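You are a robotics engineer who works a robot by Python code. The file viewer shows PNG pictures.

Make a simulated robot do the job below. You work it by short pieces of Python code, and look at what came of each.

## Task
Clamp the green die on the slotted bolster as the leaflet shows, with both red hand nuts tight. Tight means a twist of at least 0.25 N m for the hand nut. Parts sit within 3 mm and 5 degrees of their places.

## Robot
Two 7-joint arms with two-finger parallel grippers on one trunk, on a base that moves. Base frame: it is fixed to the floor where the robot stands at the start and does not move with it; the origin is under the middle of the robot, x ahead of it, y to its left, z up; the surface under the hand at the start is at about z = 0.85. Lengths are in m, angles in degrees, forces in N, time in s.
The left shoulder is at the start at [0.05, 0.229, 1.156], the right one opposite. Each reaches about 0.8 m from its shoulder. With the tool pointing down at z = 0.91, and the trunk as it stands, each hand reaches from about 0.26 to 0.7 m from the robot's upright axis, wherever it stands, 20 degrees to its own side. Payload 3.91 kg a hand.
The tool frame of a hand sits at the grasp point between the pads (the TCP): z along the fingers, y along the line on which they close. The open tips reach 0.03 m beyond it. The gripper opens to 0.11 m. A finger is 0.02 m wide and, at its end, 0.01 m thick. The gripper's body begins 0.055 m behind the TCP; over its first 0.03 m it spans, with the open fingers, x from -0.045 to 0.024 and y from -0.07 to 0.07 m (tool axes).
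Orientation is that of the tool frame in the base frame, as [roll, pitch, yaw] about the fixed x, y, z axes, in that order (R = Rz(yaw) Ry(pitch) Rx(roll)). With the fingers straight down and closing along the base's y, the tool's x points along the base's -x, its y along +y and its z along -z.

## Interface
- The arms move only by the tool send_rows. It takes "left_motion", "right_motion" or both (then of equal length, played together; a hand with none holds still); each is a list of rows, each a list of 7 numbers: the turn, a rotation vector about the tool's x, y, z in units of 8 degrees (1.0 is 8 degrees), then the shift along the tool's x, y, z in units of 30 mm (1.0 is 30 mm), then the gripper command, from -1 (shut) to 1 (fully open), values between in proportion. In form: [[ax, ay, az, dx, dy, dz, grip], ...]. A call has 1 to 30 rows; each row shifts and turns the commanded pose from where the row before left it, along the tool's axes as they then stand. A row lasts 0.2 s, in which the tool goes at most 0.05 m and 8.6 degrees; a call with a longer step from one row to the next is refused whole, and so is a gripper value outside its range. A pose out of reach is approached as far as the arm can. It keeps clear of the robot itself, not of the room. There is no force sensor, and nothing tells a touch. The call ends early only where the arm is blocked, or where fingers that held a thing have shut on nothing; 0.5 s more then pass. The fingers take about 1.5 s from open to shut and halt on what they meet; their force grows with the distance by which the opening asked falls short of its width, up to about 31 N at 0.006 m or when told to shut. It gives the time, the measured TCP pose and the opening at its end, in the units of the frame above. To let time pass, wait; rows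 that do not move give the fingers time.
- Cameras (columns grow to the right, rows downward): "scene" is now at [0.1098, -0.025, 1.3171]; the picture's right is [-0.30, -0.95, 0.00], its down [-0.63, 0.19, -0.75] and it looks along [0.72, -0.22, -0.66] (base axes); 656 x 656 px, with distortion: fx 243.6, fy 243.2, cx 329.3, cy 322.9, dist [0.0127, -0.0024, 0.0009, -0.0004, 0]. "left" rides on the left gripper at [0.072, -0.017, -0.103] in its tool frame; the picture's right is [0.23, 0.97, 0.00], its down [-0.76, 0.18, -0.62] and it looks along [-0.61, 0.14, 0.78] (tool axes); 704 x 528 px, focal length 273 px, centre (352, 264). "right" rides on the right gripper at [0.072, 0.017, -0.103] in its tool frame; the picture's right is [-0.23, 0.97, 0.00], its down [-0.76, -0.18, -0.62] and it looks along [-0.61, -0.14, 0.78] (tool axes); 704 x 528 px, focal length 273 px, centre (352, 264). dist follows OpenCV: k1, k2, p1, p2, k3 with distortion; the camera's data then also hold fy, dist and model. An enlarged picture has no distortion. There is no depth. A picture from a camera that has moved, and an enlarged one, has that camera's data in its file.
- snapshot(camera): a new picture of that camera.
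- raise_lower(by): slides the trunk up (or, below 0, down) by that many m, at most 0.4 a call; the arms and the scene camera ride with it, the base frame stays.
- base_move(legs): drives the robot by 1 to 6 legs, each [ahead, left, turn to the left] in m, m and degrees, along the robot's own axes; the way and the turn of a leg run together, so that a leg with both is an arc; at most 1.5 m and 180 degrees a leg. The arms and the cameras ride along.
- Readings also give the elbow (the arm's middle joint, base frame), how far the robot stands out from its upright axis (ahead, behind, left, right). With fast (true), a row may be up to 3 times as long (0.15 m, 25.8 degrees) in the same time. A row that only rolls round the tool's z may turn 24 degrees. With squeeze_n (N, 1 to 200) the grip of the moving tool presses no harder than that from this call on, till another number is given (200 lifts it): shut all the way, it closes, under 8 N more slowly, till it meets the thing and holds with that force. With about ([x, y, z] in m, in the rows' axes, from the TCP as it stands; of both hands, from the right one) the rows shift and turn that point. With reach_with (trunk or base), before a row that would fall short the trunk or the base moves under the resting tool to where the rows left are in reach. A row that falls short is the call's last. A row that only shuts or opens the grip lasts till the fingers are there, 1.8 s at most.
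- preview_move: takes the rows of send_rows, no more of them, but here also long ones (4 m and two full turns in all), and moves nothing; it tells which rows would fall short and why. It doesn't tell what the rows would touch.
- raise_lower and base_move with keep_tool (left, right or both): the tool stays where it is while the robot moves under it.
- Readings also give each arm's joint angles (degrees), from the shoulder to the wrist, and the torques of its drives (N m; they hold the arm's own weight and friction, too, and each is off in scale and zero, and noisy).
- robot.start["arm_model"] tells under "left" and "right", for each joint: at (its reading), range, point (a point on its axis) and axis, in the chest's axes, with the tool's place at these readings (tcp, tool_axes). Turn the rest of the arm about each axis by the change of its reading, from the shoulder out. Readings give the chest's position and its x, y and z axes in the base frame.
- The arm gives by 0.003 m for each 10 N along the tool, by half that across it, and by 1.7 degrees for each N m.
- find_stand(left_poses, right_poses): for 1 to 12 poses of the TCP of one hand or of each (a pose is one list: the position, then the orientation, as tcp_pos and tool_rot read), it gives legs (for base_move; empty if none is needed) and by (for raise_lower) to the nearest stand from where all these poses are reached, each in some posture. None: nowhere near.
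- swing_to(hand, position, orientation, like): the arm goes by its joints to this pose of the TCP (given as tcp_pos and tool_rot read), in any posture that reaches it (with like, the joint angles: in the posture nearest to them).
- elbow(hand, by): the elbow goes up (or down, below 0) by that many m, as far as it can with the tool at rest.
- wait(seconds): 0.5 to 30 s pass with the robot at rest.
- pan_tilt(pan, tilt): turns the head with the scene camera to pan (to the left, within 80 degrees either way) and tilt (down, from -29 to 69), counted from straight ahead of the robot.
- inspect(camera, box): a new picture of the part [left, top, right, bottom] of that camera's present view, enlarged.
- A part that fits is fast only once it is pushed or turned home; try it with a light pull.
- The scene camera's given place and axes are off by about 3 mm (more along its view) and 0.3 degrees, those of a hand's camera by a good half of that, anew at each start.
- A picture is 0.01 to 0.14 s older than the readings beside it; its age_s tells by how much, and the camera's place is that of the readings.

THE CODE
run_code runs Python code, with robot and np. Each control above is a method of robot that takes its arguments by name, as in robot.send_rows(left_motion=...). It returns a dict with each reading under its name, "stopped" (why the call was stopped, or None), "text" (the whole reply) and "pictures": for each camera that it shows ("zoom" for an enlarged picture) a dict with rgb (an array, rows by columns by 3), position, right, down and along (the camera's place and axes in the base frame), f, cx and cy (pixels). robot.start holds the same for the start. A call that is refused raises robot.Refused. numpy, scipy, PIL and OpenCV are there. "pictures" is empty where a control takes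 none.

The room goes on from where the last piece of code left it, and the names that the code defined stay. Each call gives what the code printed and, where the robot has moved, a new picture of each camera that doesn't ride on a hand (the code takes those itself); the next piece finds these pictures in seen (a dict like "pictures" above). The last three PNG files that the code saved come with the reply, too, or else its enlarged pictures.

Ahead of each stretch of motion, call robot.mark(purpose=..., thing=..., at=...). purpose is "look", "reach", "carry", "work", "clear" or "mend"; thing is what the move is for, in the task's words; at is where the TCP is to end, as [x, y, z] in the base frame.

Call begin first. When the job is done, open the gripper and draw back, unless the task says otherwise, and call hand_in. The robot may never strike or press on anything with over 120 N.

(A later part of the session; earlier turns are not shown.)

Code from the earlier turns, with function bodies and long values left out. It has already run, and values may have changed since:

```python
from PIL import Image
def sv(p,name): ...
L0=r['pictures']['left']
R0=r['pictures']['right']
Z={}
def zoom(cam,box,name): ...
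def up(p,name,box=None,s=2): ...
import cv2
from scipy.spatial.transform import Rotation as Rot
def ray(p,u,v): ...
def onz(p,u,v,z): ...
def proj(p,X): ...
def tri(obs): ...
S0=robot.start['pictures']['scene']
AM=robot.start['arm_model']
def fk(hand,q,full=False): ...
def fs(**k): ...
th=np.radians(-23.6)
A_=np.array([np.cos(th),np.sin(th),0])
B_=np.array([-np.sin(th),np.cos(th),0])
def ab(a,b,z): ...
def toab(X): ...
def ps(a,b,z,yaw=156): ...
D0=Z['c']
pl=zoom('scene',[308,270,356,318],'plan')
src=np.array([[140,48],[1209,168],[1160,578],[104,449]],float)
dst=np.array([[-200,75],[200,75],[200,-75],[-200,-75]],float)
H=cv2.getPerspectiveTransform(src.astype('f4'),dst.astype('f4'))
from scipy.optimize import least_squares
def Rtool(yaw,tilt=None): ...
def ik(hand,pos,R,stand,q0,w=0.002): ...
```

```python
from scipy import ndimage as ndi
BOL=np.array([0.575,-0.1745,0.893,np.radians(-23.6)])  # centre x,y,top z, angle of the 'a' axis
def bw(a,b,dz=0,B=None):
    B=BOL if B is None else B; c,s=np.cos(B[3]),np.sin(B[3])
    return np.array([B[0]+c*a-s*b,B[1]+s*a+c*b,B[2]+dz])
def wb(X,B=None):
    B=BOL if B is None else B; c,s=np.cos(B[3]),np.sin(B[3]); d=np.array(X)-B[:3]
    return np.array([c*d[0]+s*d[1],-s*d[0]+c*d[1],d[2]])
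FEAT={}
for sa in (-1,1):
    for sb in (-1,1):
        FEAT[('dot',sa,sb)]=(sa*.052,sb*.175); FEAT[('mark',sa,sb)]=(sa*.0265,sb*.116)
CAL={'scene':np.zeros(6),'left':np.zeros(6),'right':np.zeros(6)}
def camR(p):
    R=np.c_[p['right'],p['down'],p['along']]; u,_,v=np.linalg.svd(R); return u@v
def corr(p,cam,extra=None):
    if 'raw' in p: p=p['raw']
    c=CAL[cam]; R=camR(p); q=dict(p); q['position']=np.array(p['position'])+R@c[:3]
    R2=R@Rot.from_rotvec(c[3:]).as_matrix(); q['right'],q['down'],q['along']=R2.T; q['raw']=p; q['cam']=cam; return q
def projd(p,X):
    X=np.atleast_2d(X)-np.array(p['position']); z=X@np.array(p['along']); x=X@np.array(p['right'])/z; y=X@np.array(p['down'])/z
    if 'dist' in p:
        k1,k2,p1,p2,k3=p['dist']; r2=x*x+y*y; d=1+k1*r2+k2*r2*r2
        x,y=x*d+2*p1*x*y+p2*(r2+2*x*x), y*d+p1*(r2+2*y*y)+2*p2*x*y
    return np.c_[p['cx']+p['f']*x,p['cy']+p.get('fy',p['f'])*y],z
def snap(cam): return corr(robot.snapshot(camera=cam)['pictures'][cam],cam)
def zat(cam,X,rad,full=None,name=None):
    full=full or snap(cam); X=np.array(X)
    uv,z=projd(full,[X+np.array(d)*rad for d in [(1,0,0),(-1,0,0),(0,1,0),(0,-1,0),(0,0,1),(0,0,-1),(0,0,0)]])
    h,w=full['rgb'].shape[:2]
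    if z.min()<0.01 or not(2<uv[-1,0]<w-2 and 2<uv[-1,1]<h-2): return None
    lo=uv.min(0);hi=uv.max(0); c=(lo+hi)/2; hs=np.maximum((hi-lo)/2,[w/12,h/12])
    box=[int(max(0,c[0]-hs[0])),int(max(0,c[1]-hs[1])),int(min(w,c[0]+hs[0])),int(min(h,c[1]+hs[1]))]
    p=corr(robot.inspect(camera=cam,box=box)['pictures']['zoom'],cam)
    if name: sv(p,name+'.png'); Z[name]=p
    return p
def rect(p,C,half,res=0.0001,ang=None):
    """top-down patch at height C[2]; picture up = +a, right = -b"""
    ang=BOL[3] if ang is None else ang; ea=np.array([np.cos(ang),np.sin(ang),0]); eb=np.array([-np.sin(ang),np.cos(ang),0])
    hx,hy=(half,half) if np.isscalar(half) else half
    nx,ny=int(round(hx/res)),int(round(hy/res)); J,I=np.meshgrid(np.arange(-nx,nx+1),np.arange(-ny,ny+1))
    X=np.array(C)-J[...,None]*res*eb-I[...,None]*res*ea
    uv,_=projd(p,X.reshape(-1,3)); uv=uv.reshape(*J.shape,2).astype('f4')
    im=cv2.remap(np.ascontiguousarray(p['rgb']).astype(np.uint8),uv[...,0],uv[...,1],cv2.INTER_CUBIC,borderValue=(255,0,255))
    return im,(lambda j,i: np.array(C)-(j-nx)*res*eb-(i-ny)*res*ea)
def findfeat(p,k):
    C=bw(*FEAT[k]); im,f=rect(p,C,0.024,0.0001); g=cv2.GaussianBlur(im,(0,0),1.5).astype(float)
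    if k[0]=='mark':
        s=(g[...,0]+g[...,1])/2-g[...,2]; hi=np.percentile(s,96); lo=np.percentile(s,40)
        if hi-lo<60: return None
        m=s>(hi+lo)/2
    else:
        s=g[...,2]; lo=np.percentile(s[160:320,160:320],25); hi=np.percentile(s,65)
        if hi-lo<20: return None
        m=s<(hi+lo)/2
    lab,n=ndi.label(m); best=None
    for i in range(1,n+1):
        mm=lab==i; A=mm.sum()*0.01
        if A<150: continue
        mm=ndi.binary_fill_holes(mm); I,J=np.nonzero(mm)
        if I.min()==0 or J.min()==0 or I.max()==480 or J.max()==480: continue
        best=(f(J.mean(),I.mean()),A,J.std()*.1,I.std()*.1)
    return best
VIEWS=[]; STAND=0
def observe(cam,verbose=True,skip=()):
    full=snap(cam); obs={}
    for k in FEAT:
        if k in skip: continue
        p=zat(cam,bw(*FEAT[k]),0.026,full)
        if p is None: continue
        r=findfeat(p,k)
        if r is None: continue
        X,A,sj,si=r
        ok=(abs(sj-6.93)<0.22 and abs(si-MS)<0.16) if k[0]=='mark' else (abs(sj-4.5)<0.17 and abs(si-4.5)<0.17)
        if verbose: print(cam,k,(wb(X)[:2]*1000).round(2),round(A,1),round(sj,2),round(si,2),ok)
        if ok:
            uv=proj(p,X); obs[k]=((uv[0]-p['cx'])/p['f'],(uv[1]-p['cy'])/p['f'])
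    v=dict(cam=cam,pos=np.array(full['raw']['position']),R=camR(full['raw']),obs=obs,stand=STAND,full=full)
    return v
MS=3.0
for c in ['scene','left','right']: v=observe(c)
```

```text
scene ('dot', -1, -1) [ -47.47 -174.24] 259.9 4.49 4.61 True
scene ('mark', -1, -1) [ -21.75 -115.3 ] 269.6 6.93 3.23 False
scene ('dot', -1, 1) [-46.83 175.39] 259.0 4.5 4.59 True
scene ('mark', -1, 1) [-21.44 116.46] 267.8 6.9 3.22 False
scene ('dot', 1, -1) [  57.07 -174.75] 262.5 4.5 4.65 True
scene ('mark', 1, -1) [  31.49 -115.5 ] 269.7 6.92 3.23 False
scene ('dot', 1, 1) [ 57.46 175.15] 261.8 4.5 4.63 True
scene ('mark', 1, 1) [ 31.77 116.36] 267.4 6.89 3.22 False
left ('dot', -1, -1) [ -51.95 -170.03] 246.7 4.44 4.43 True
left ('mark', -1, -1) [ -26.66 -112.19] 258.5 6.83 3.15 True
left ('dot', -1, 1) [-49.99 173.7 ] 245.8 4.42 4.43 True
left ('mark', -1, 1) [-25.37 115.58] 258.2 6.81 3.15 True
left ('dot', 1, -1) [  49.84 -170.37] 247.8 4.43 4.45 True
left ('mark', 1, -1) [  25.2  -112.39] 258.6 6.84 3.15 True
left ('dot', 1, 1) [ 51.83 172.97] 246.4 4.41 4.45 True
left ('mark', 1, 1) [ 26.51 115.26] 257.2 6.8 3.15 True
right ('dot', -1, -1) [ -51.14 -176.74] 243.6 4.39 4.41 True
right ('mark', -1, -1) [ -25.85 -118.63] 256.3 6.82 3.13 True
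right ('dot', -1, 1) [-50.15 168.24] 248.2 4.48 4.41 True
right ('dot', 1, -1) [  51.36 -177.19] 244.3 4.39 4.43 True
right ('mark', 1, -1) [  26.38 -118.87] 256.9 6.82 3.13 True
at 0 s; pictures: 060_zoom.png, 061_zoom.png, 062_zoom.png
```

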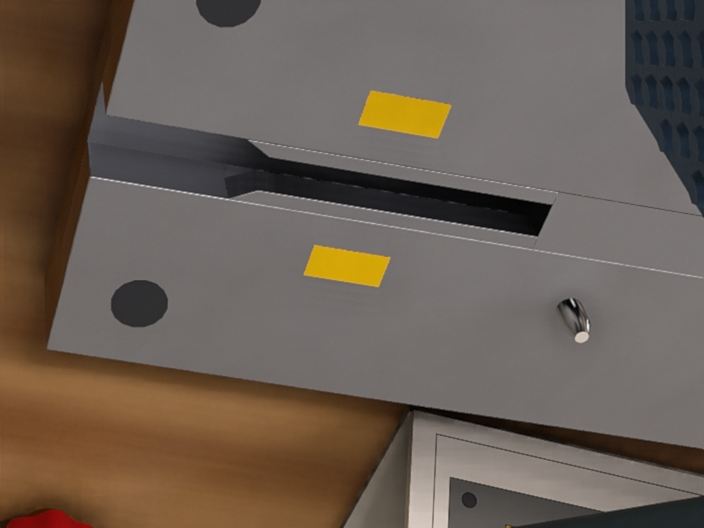

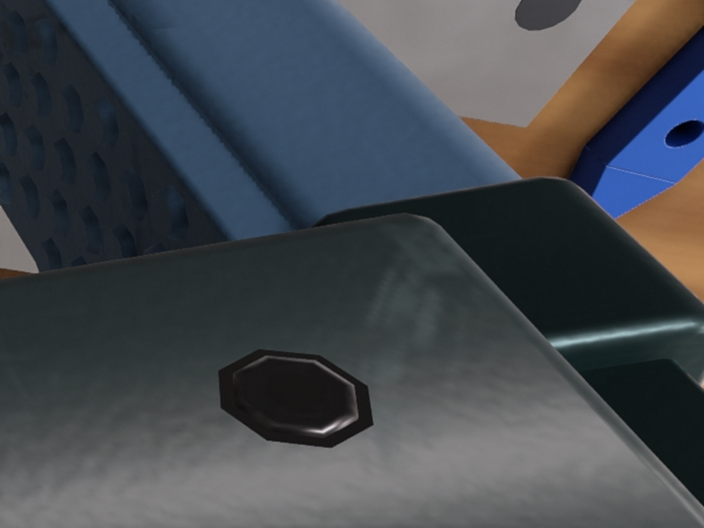

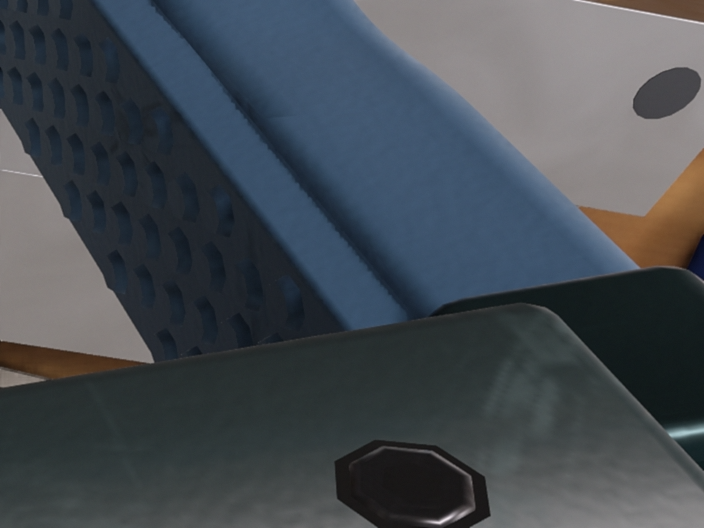

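```python
MS=3.18
for c in ['scene','left','right']: VIEWS.append(observe(c,False))
CAMS=['scene','left','right']; GEO=np.array([.052,.175,.0265,.116])
def BA(verbose=True,sp=0.0004,sr=0.08,sstand=0.003):
    global BOL,GEO,STOFF
    ns=max(v['stand'] for v in VIEWS); nv=len(VIEWS)
    def unpack(x): return x[:4],x[4:8],x[8:26].reshape(3,6),x[26:26+3*ns].reshape(ns,3),x[26+3*ns:].reshape(nv,6)
    def f(x,raw=False):
        B,G,C,S,N=unpack(x); res=[]
        for v,n in zip(VIEWS,N):
            c=C[CAMS.index(v['cam'])]; pos=v['pos']+v['R']@c[:3]+n[:3]; R=v['R']@Rot.from_rotvec(c[3:]+n[3:]).as_matrix()
            Bs=B.copy()
            if v['stand']<ns: s=S[v['stand']]; Bs=Bs+[s[0],s[1],0,s[2]]
            for k,(ox,oy) in v['obs'].items():
                g=G[:2] if k[0]=='dot' else G[2:]
                X=R.T@(bw(k[1]*g[0],k[2]*g[1],0,Bs)-pos); res+=[(X[0]/X[2]-ox)*X[2]/0.00012,(X[1]/X[2]-oy)*X[2]/0.00012]
        if raw: return np.array(res)*0.12
        res+=list(C[0,:3]/[.003,.003,.005])+list(C[0,3:]/np.radians(.3))+list((C[1:,:3]/[.0018,.0018,.003]).ravel())+list(C[1:,3:].ravel()/np.radians(.18))
        res+=list((S/[sstand,sstand,sstand]).ravel())+list(N[:,:3].ravel()/sp)+list(N[:,3:].ravel()/np.radians(sr))+[(G[1]-.175)/.003]
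        return np.array(res)
    x0=np.r_[BOL,GEO,np.concatenate([CAL[c] for c in CAMS]),np.zeros(3*ns+6*nv)]
    s=least_squares(f,x0,x_scale=1e-3,method='lm',max_nfev=6*len(x0)); B,G,C,S,N=unpack(s.x)
    sd=np.sqrt(np.diag(np.linalg.inv(s.jac.T@s.jac)))
    BOL=B.copy();GEO=G.copy()
    for i,c in enumerate(CAMS): CAL[c]=C[i].copy()
    for k in FEAT:
        g=G[:2] if k[0]=='dot' else G[2:]; FEAT[k]=(k[1]*g[0],k[2]*g[1])
    for v,n in zip(VIEWS,N): v['n']=n
    if verbose:
        print('BOL',BOL[:3],np.degrees(BOL[3]),'sd',sd[:4]*1000,'GEO',GEO*1000,sd[5]*1000,'rms mm',f(s.x,True).std())
        for i,c in enumerate(CAMS): print(c,(C[i,:3]*1000).round(2),np.degrees(C[i,3:]).round(3),'sd',(sd[8+6*i:11+6*i]*1000).round(2))
        print('stand',S*1000,'noise rms',N[:,:3].std()*1000,np.degrees(N[:,3:].std()),'last',(N[-1,:3]*1000).round(2))
BA()
def state(r):
    global ST; ST=r
    print('t',r.get('time'),'stopped',r['stopped'])
    for h in ['left','right']: print(h,r[h+'_tcp_pos'],r[h+'_tool_rot'],'gap',r[h+'_finger_gap'],'q',r[h+'_joint angles'],'tq',r[h+'_joint torques'],'elb',r[h+'_elbow'])
    print('chest',r['chest position'],r['robot x, y, heading'])
robot.mark(purpose='reach',thing='green die',at=[0.585,-0.51,1.199])
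r=robot.base_move(legs=[[0.193,-0.225,8.0]]); state(r); print(r['text'][:300])
```

```text
BOL [ 0.5808 -0.1764  0.887 ] -23.872305993451157 sd [2.8688 1.4092 3.4878 2.1861] GEO [ 52.1385 175.5084  26.5696 116.3276] 1.2798277783971128 rms mm 0.01822264791401418
scene [0.75 1.4  2.49] [-0.198 -0.058  0.135] sd [1.63 1.72 2.21]
left [ 0.29 -0.02 -1.28] [-0.105 -0.055 -0.088] sd [1.48 1.38 2.07]
right [0.14 0.55 0.34] [-0.095  0.006  0.076] sd [1.65 1.41 1.99]
stand [] noise rms 0.016944807556302306 0.012161872809528105 last [0.03 0.   0.01]
t 2.9 stopped None
left [0.6214, -0.1674, 1.1509] [180.0, 0.0, -172.0] gap 0.1099 q [112.2, 10.3, -84.0, 84.6, -68.8, 101.4, -102.4] tq [10.6, 2.95, 6.17, -1.92, -0.15, -0.36, 0.08] elb [0.5028, 0.1029, 1.2741]
right [0.5859, -0.5052, 1.1991] [180.0, 0.0, -171.9] gap 0.1103 q [-2.6, 121.3, 28.7, 109.6, -51.5, 100.1, -148.1] tq [6.69, 7.28, 4.89, -3.47, 0.17, -0.03, -0.13] elb [0.3511, -0.6812, 1.3224]
chest [0.2078, -0.2086, 1.1563] [0.2063, -0.2041, 8.3]
time: 2.9
left_tcp_pos: [0.6214, -0.1674, 1.1509]
left_tool_rot: [180.0, 0.0, -172.0]
left_finger_gap: 0.1099
left_joint angles: [112.2, 10.3, -84.0, 84.6, -68.8, 101.4, -102.4]
left_joint torques: [10.6, 2.95, 6.17, -1.92, -0.15, -0.36, 0.08]
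left_elbow: [0.5028, 0.1029, 1.2741]
right_tcp_pos: [0.5
at 3 s; pictures: scene, 087_zoom.png, 088_zoom.png, 089_zoom.png
```

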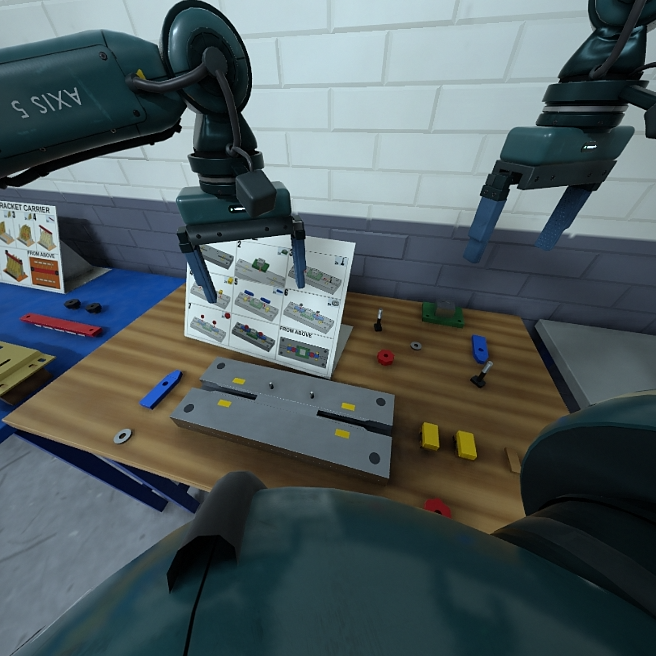

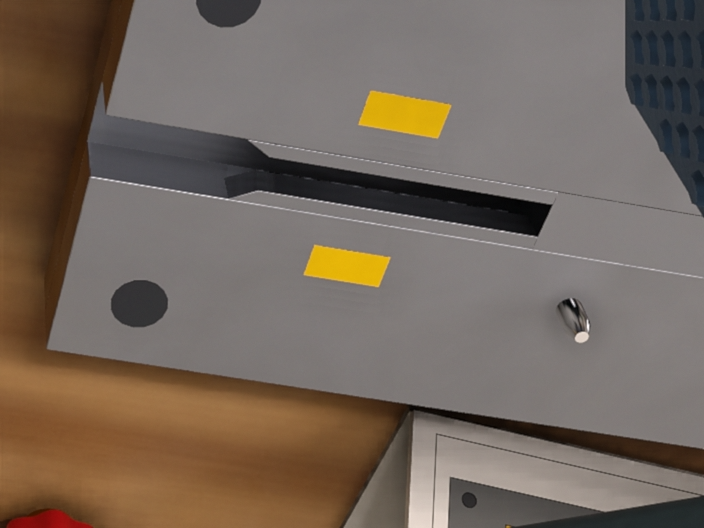

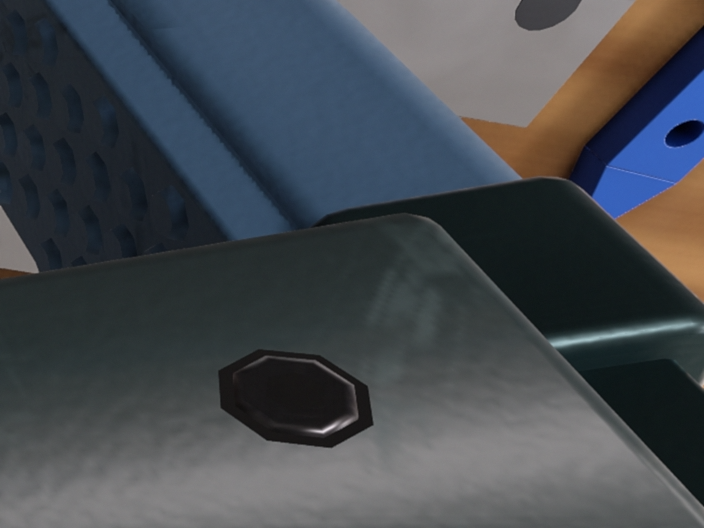

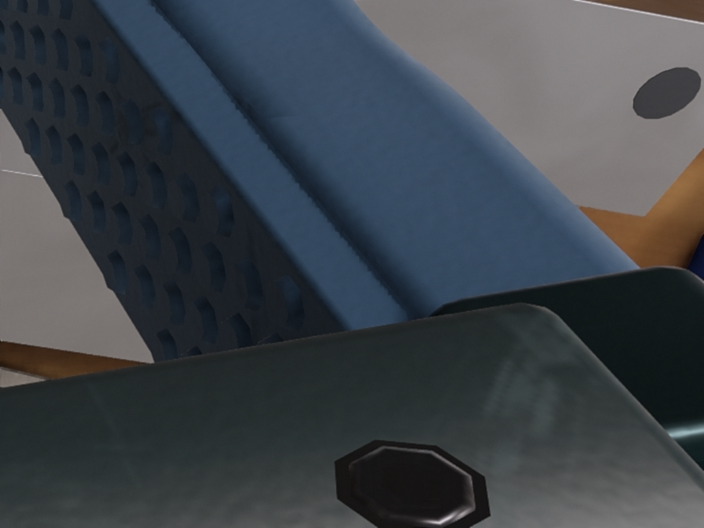

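```python
STAND=1
for c in CAMS:
    v=observe(c)
    if v['obs']: VIEWS.append(v)
BA(sstand=0.0005)
S1=snap('scene'); L1=snap('left'); R1=snap('right')
zoom('scene',[180,215,360,385],'a'); sv(L1,'b.png'); sv(R1,'c.png')
```

```text
scene ('dot', -1, -1) [ -52.8  -174.73] 254.4 4.48 4.52 True
scene ('mark', -1, -1) [ -27.2  -115.47] 269.4 6.97 3.21 True
scene ('dot', -1, 1) [-52.73 176.42] 257.8 4.56 4.5 True
scene ('mark', -1, 1) [-27.14 117.3 ] 269.3 6.97 3.21 True
scene ('dot', 1, -1) [  51.65 -174.66] 256.3 4.48 4.55 True
scene ('mark', 1, -1) [  26.01 -115.48] 269.6 6.96 3.22 True
scene ('dot', 1, 1) [ 51.68 176.52] 259.2 4.55 4.53 True
scene ('mark', 1, 1) [ 26.07 117.34] 267.6 6.95 3.21 True
left ('dot', -1, 1) [-53.28 175.3 ] 256.6 4.55 4.49 True
left ('mark', -1, 1) [-27.57 116.14] 268.6 6.98 3.2 True
left ('mark', 1, -1) [  26.83 -113.41] 190.8 5.41 3.17 False
left ('dot', 1, 1) [ 51.14 175.54] 256.1 4.54 4.49 True
left ('mark', 1, 1) [ 25.66 116.29] 269.0 6.98 3.21 True
right ('mark', -1, -1) [ -26.48 -116.45] 266.9 6.94 3.2 True
right ('mark', -1, 1) [-26.72 115.69] 264.0 6.93 3.17 True
right ('dot', 1, -1) [  52.05 -175.44] 251.0 4.48 4.45 True
right ('mark', 1, -1) [  26.51 -116.39] 264.4 6.93 3.18 True
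right ('dot', 1, 1) [ 51.76 174.93] 258.1 4.59 4.48 True
right ('mark', 1, 1) [ 26.29 115.77] 263.6 6.92 3.17 True
BOL [ 0.5798 -0.1762  0.8878] -23.823955312538 sd [1.5146 1.1927 1.9051 1.6558] GEO [ 52.0225 175.0712  26.5075 116.0338] 0.4254152252045144 rms mm 0.0258542664318091
scene [1.62 1.36 2.94] [-0.219 -0.1    0.105] sd [1.35 1.42 1.95]
left [ 0.28 -0.37 -1.22] [-0.099 -0.067 -0.081] sd [1.24 1.25 1.87]
right [ 0.56  0.78 -0.08] [-0.035  0.004  0.063] sd [1.37 1.29 1.95]
stand [[ 0.0006 -0.0638 -0.1239]] noise rms 0.09500623787017214 0.02049681651347392 last [-0.12 -0.05  0.17]
at 3 s; pictures: a.png, b.png, c.png
```

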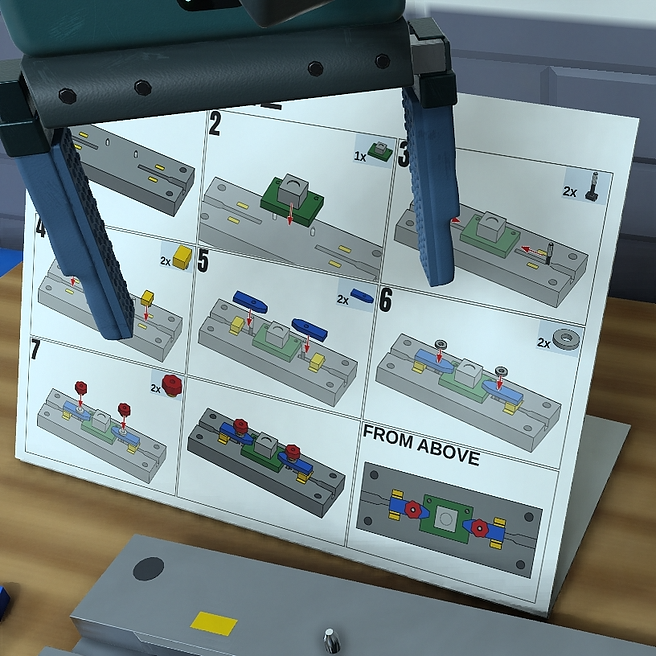

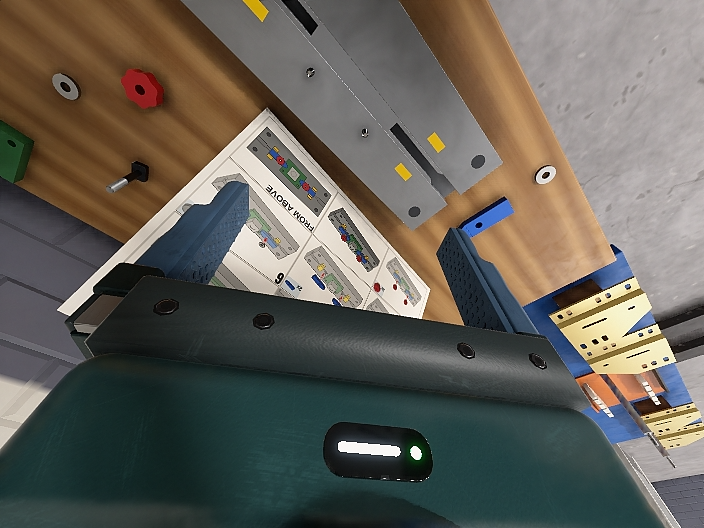

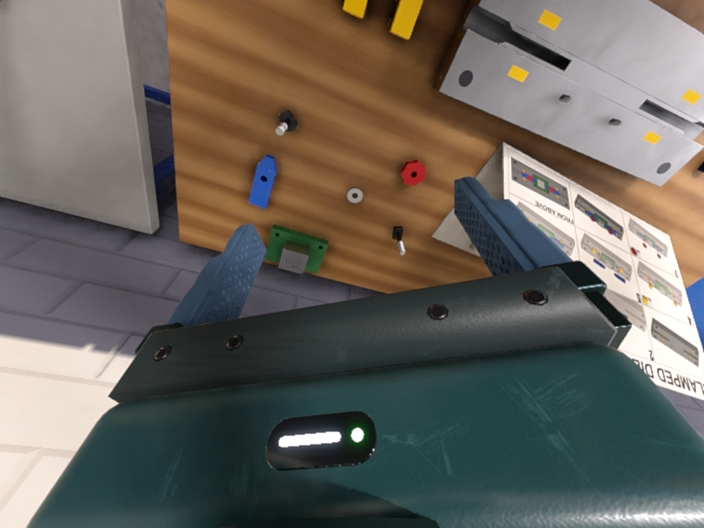

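```python
for v in VIEWS: v['stand']=0
STAND=0
import inspect as _i
def BA(verbose=True,sp=0.0003,sr=0.05):
    global BOL
    nv=len(VIEWS); G=np.array([.052,.175,.0265,.116])
    for k in FEAT:
        g=G[:2] if k[0]=='dot' else G[2:]; FEAT[k]=(k[1]*g[0],k[2]*g[1])
    vi=np.array([i for i,v in enumerate(VIEWS) for k in v['obs']]); F=np.array([FEAT[k] for v in VIEWS for k in v['obs']]); O=np.array([o for v in VIEWS for o in v['obs'].values()])
    ci=np.array([CAMS.index(v['cam']) for v in VIEWS]); VP=np.array([v['pos'] for v in VIEWS]); VR=np.array([v['R'] for v in VIEWS])
    def f(x,raw=False):
        B,C,N=x[:4],x[4:22].reshape(3,6),x[22:].reshape(nv,6)
        pos=VP+np.einsum('nij,nj->ni',VR,C[ci,:3])+N[:,:3]; R=VR@Rot.from_rotvec(C[ci,3:]+N[:,3:]).as_matrix()
        c,s=np.cos(B[3]),np.sin(B[3]); W=np.c_[B[0]+c*F[:,0]-s*F[:,1],B[1]+s*F[:,0]+c*F[:,1],np.full(len(F),B[2])]
        X=np.einsum('nji,nj->ni',R[vi],W-pos[vi]); e=((X[:,:2]/X[:,2:]-O)*X[:,2:]).ravel()
        if raw: return e*1000
        return np.r_[e/0.00007,C[0,:3]/[.003,.003,.005],C[0,3:]/np.radians(.3),(C[1:,:3]/[.0018,.0018,.003]).ravel(),C[1:,3:].ravel()/np.radians(.18),N[:,:3].ravel()/sp,N[:,3:].ravel()/np.radians(sr),EXTRA(B,C)]
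    x0=np.r_[BOL,np.concatenate([CAL[c] for c in CAMS]),np.zeros(6*nv)]
    s=least_squares(f,x0,x_scale=1e-3,max_nfev=8); x=s.x; C=x[4:22].reshape(3,6); N=x[22:].reshape(nv,6)
    sd=np.sqrt(np.diag(np.linalg.inv(s.jac.T@s.jac))); BOL=x[:4].copy()
    for i,c in enumerate(CAMS): CAL[c]=C[i].copy()
    for v,n in zip(VIEWS,N): v['n']=n
    if verbose:
        print('BOL',BOL[:3],np.degrees(BOL[3]).round(3),'sd',(sd[:4]*1000).round(2),'rms mm',f(x,True).std().round(3))
        for i,c in enumerate(CAMS): print(c,(C[i,:3]*1000).round(2),np.degrees(C[i,3:]).round(3),'sd',(sd[4+6*i:7+6*i]*1000).round(2))
        print('noise rms',(N[:,:3].std()*1000).round(2),np.degrees(N[:,3:].std()).round(3),'last',(N[-1,:3]*1000).round(2))
EXTRA=lambda B,C: np.zeros(0)
BA()
S1=corr(S1,'scene');L1=corr(L1,'left');R1=corr(R1,'right'); S0=corr(S0,'scene'); L0=corr(L0,'left'); R0=corr(R0,'right')
PART={}
for k,o in {'die':[(S1,443,314),(R1,296,249)],'boltA':[(S1,379,320),(R1,400,240),(L1,128,178)],'boltB':[(S1,483,374),(R1,284,125)],'washR':[(S1,415,345),(R1,354,196),(L1,65,86)],'nutFar':[(S1,386,356),(R1,413,173),(L1,141,89)],'clampR':[(S1,480,348),(R1,263,183)],'clampL':[(S1,160,388),(L1,487,216)],'washL':[(S1,122,436),(L1,545,175)],'blk1':[(S1,430,435),(R1,407,17)],'blk2':[(S1,466,444),(R0,292,214)],'nutNear':[(S0,444,363),(R0,333,154)],
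 'leafTR':[(S1,355,242),(S0,367,204),(L1,58,311)],'leafBR':[(S1,331,377),(L1,267,109),(R1,503,143)],'leafBL':[(S1,184,337),(L1,430,289),(S0,229,294)],'leafBackR':[(S1,353,326),(R1,432,236)]}.items():
    PART[k],e=tri(o); print(k,PART[k],wb(PART[k]),e)
PV={k:[] for k in PART}
for k in ['die','boltA','boltB','washR','nutFar','clampR','clampL','washL','blk1','blk2']:
    for c,full in (('scene',S1),('left',L1),('right',R1)):
        p=zat(c,PART[k],0.07 if k in('die','clampL','clampR') else 0.045,full)
        if p is not None: PV[k].append(p)
def crop(p,X,rad,size=440):
    """virtual camera aimed at X"""
    d=np.array(X)-p['position']; D=np.linalg.norm(d); al=d/D
    up_=np.array([0,0,1.]) if abs(al[2])<0.97 else -np.array(p['down'])
    ri=np.cross(al,up_); ri/=np.linalg.norm(ri); dn=np.cross(al,ri); f=size/2*D/rad
    J,I=np.meshgrid(np.arange(size),np.arange(size)); W=p['position']+al+((J-size/2)/f)[...,None]*ri+((I-size/2)/f)[...,None]*dn
    uv,_=projd(p,W.reshape(-1,3)); uv=uv.reshape(size,size,2).astype('f4')
    im=cv2.remap(np.ascontiguousarray(p['rgb']).astype(np.uint8),uv[...,0],uv[...,1],cv2.INTER_CUBIC,borderValue=(255,0,255))
    return dict(rgb=im,position=p['position'],right=ri,down=dn,along=al,f=f,cx=size/2,cy=size/2)
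def re(p): return corr(p,p['cam'])
def mont(ims,name,cols=3):
    ims=[i['rgb'] if isinstance(i,dict) else i for i in ims]; h=max(i.shape[0] for i in ims); w=max(i.shape[1] for i in ims); cols=min(cols,len(ims)); rows=-(-len(ims)//cols)
    M=np.zeros((rows*h,cols*w,3),np.uint8)
    for n,i in enumerate(ims): M[n//cols*h:n//cols*h+i.shape[0],n%cols*w:n%cols*w+i.shape[1]]=i
    Image.fromarray(M).save(name+'.png')
cA=[crop(p,PART['boltA'],0.045) for p in PV['boltA']]; cB=[crop(p,PART['boltB'],0.045) for p in PV['boltB']]
mont(cA+cB,'a')
cD=[crop(p,PART['die'],0.075,600) for p in PV['die']]; mont(cD,'b')
cK=[crop(p,PART[k],0.035) for k in('blk1','blk2') for p in PV[k]]; mont(cK,'c',4)
```

```text
BOL [ 0.5798 -0.1762  0.888 ] -23.823 sd [1.38 1.06 1.64 1.13] rms mm 0.024
scene [1.63 1.24 3.09] [-0.228 -0.112  0.107] sd [1.19 1.26 1.78]
left [ 0.33 -0.42 -1.18] [-0.12  -0.07  -0.093] sd [1.15 1.15 1.77]
right [ 0.74  0.87 -0.03] [-0.038  0.006  0.062] sd [1.09 1.23 1.88]
noise rms 0.12 0.021 last [-0.17 -0.04  0.21]
die [ 0.816 -0.635  0.862] [ 0.4014 -0.3243 -0.0259] [0.0002, 0.0002]
boltA [ 0.8    -0.4332  0.8807] [ 0.3053 -0.1462 -0.0073] [0.0002, 0.0004, 0.0006]
boltB [ 0.5914 -0.6008  0.8786] [ 0.1821 -0.3837 -0.0093] [0.0002, 0.0002]
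washR [ 0.7189 -0.5106  0.8519] [ 0.2622 -0.2498 -0.036 ] [0.0025, 0.0013, 0.0015]
nutFar [ 0.6803 -0.4135  0.8702] [ 0.1878 -0.1765 -0.0177] [0.0006, 0.0009, 0.0004]
clampR [ 0.68   -0.6631  0.8566] [ 0.2883 -0.4049 -0.0314] [0.0001, 0.0001]
clampL [0.6689 0.0808 0.8744] [-0.0223  0.2711 -0.0136] [0.0026, 0.0026]
washL [0.5875 0.1308 0.8517] [-0.1169  0.2839 -0.0363] [0.0009, 0.0009]
blk1 [ 0.4908 -0.4307  0.867 ] [ 0.0214 -0.2688 -0.021 ] [0.0007, 0.0007]
blk2 [ 0.4659 -0.4874  0.8642] [ 0.0215 -0.3308 -0.0237] [0.0007, 0.0007]
nutNear [ 0.3789 -0.386   0.8728] [-0.099  -0.2731 -0.0152] [0.0, 0.0]
leafTR [ 0.7803 -0.3449  1.1144] [ 0.2515 -0.0734  0.2264] [0.0003, 0.0001, 0.0003]
leafBR [ 0.6506 -0.2742  0.8564] [ 0.1043 -0.0611 -0.0315] [0.0018, 0.0017, 0.0012]
leafBL [0.851  0.0928 0.8533] [ 0.1394  0.3555 -0.0347] [0.0026, 0.0016, 0.0011]
leafBackR [ 0.8156 -0.3663  0.853 ] [ 0.2925 -0.0787 -0.035 ] [0.0011, 0.0011]
at 3 s; pictures: a.png, b.png, c.png
```

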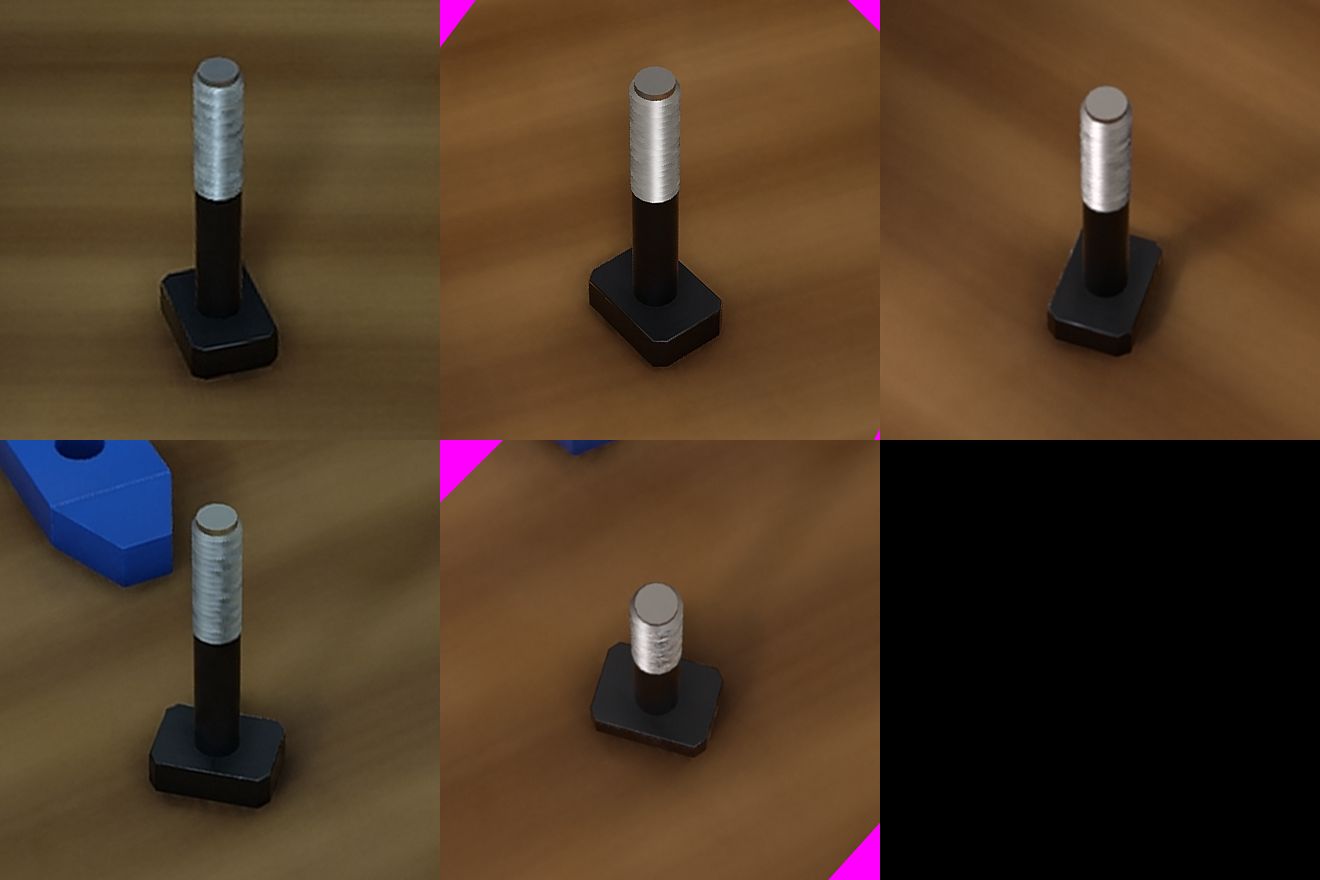

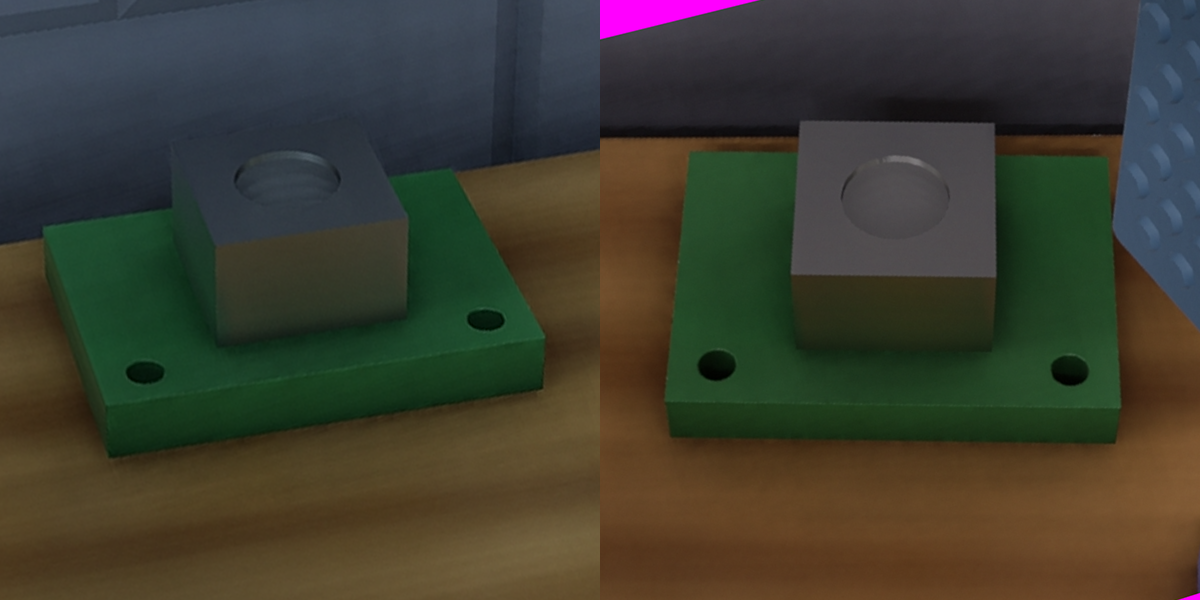

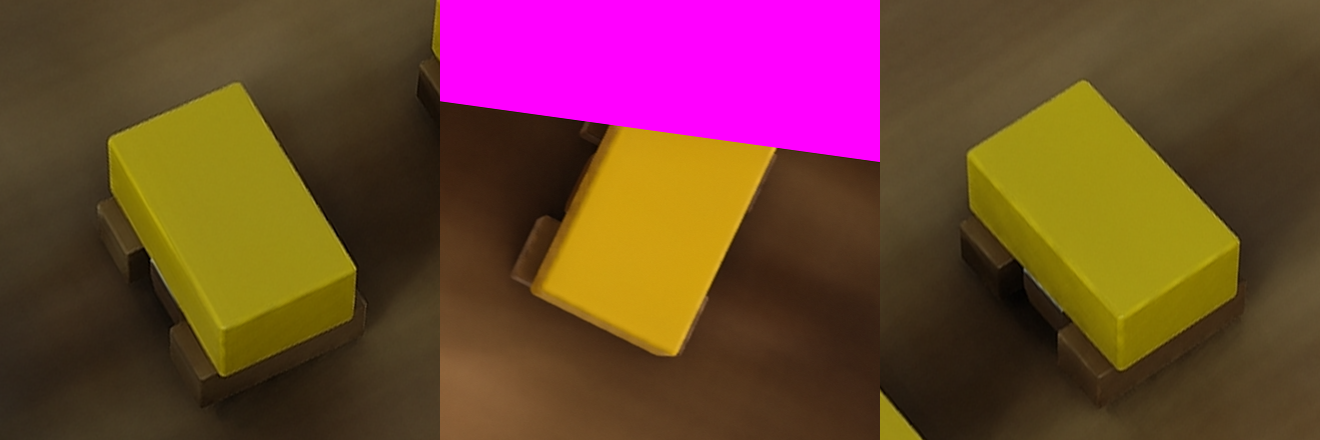

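```python
def T2(cs,*uv,w=440,cols=3):
    return tri([(c,u%w,v%w) for c,(u,v) in zip(cs,uv)])
for k,uv in {'holeL':[(145,372),(716.5,365)],'holeR':[(486,319.5),(1069.5,369.5)],'NLt':[(107,403),(667,401)],'NRt':[(544,335),(1120,408)],'NLb':[(109,457),(670,437)],'NRb':[(542,388),(1116,443)],'cubeNL':[(215,247),(791,274)],'cubeNR':[(408,217),(996,277)],'FL':[(43,226),(690,152)],'FR':[(452,169),(1107,157)]}.items():
    X,e=T2(cD,*uv,w=600); print(k,X,wb(X),e)
X,e=T2(cA,(218,70),(655,80.5),(1106,102.5)); print('boltA top',X,wb(X),e); PART['boltAtop']=X
X,e=T2(cB,(217,517),(656,604)); print('boltB top',X,wb(X),e); PART['boltBtop']=X
X,e=T2(cA,(270,337),(667,341),(1127,335)); print('boltA head top',X,e)
pins=[]
for sb in (1,-1):
    for c,full in (('scene',S1),('left',L1),('right',R1)):
        pins.append(crop(zat(c,bw(.029,sb*.043,.008),0.02,full),bw(.029,sb*.043,.008),0.015))
mont(pins,'a')
sl=[crop(zat(c,bw(0,sb*.165,-.005),0.05,full),bw(0,sb*.165,-.005),0.05,640) for c,full,sb in (('scene',S1,1),('scene',S1,-1),('left',L1,1),('right',R1,-1))]
mont(sl,'b',2)
STD=(0.2078,-0.2086,8.05,1.156)
q=np.array(ST['right_joint angles'])
for y0 in (156,):
  for dy in (180,-180):
    qq=q.copy(); print('dy',dy)
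    for p,y in [([.816,-.635,.97],y0),([.816,-.635,.905],y0),(bw(.2,-.27,.12),y0+dy*.4),(bw(.05,-.18,.12),y0+dy*.7),(bw(0,0,.1),y0+dy),(bw(0,0,.055),y0+dy)]:
        qq,e1,e2=ik('right',p,Rtool(y),STD,qq); print(qq.round(0),round(e1,4),round(e2,2))
```

```text
holeL [ 0.8154 -0.5856  0.8634] [ 0.3809 -0.2794 -0.0246] [0.0, 0.0]
holeR [ 0.7787 -0.6635  0.8634] [ 0.3787 -0.3655 -0.0246] [0.0001, 0.0001]
NLt [ 0.8103 -0.5706  0.864 ] [ 0.3701 -0.2677 -0.024 ] [0.0003, 0.0003]
NRt [ 0.7632 -0.6688  0.8646] [ 0.3667 -0.3766 -0.0234] [0.0002, 0.0002]
NLb [ 0.8104 -0.5702  0.8481] [ 0.3701 -0.2674 -0.0399] [0.0, 0.0]
NRb [ 0.764  -0.6697  0.8476] [ 0.3678 -0.3771 -0.0403] [0.0001, 0.0001]
cubeNL [ 0.8122 -0.6052  0.893 ] [ 0.3858 -0.2986  0.005 ] [0.0, 0.0]
cubeNR [ 0.7912 -0.6483  0.8938] [ 0.3841 -0.3465  0.0058] [0.0001, 0.0001]
FL [ 0.8822 -0.6042  0.8636] [ 0.4495 -0.2694 -0.0244] [0.0002, 0.0002]
FR [ 0.8353 -0.7034  0.8634] [ 0.4466 -0.3791 -0.0245] [0.0003, 0.0003]
boltA top [ 0.8022 -0.4339  0.9177] [ 0.3075 -0.146   0.0297] [0.0003, 0.0004, 0.0001]
boltB top [ 0.5914 -0.5995  0.9179] [ 0.1815 -0.3826  0.0299] [0.0001, 0.0001]
boltA head top [ 0.7998 -0.4401  0.8417] [0.0055, 0.0048, 0.0014]
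dy 180
[ -63.  136.   25.   52.  -44.   71. -159.] 0.0 0.0
[ -64.  145.    2.   58.  -20.   52. -168.] 0.004 3.64
[ -64.  108.   68.  116.  -87.   91. -170.] 0.005 9.86
[ -64.  130.   72.  141.  -89.   87. -170.] 0.0123 20.61
[ -53.  145.   40.  136. -156.   16. -170.] 0.0196 48.22
[ -63.  145.   40.  133. -161.   18. -170.] 0.0204 47.0
dy -180
[ -63.  136.   25.   52.  -44.   71. -159.] 0.0 0.0
[ -64.  145.    2.   58.  -20.   52. -168.] 0.004 3.64
[-23. 145.  -0. 112. -44.  50. -60.] 0.0 0.0
[-28. 145.  28. 134. -59.  51.  38.] 0.0 0.0
[-64. 145.  65. 123. -79.  50. 115.] 0.0258 21.66
[-64. 145.  56. 125. -85.  39. 116.] 0.0355 24.64
at 3 s; pictures: a.png, b.png
```

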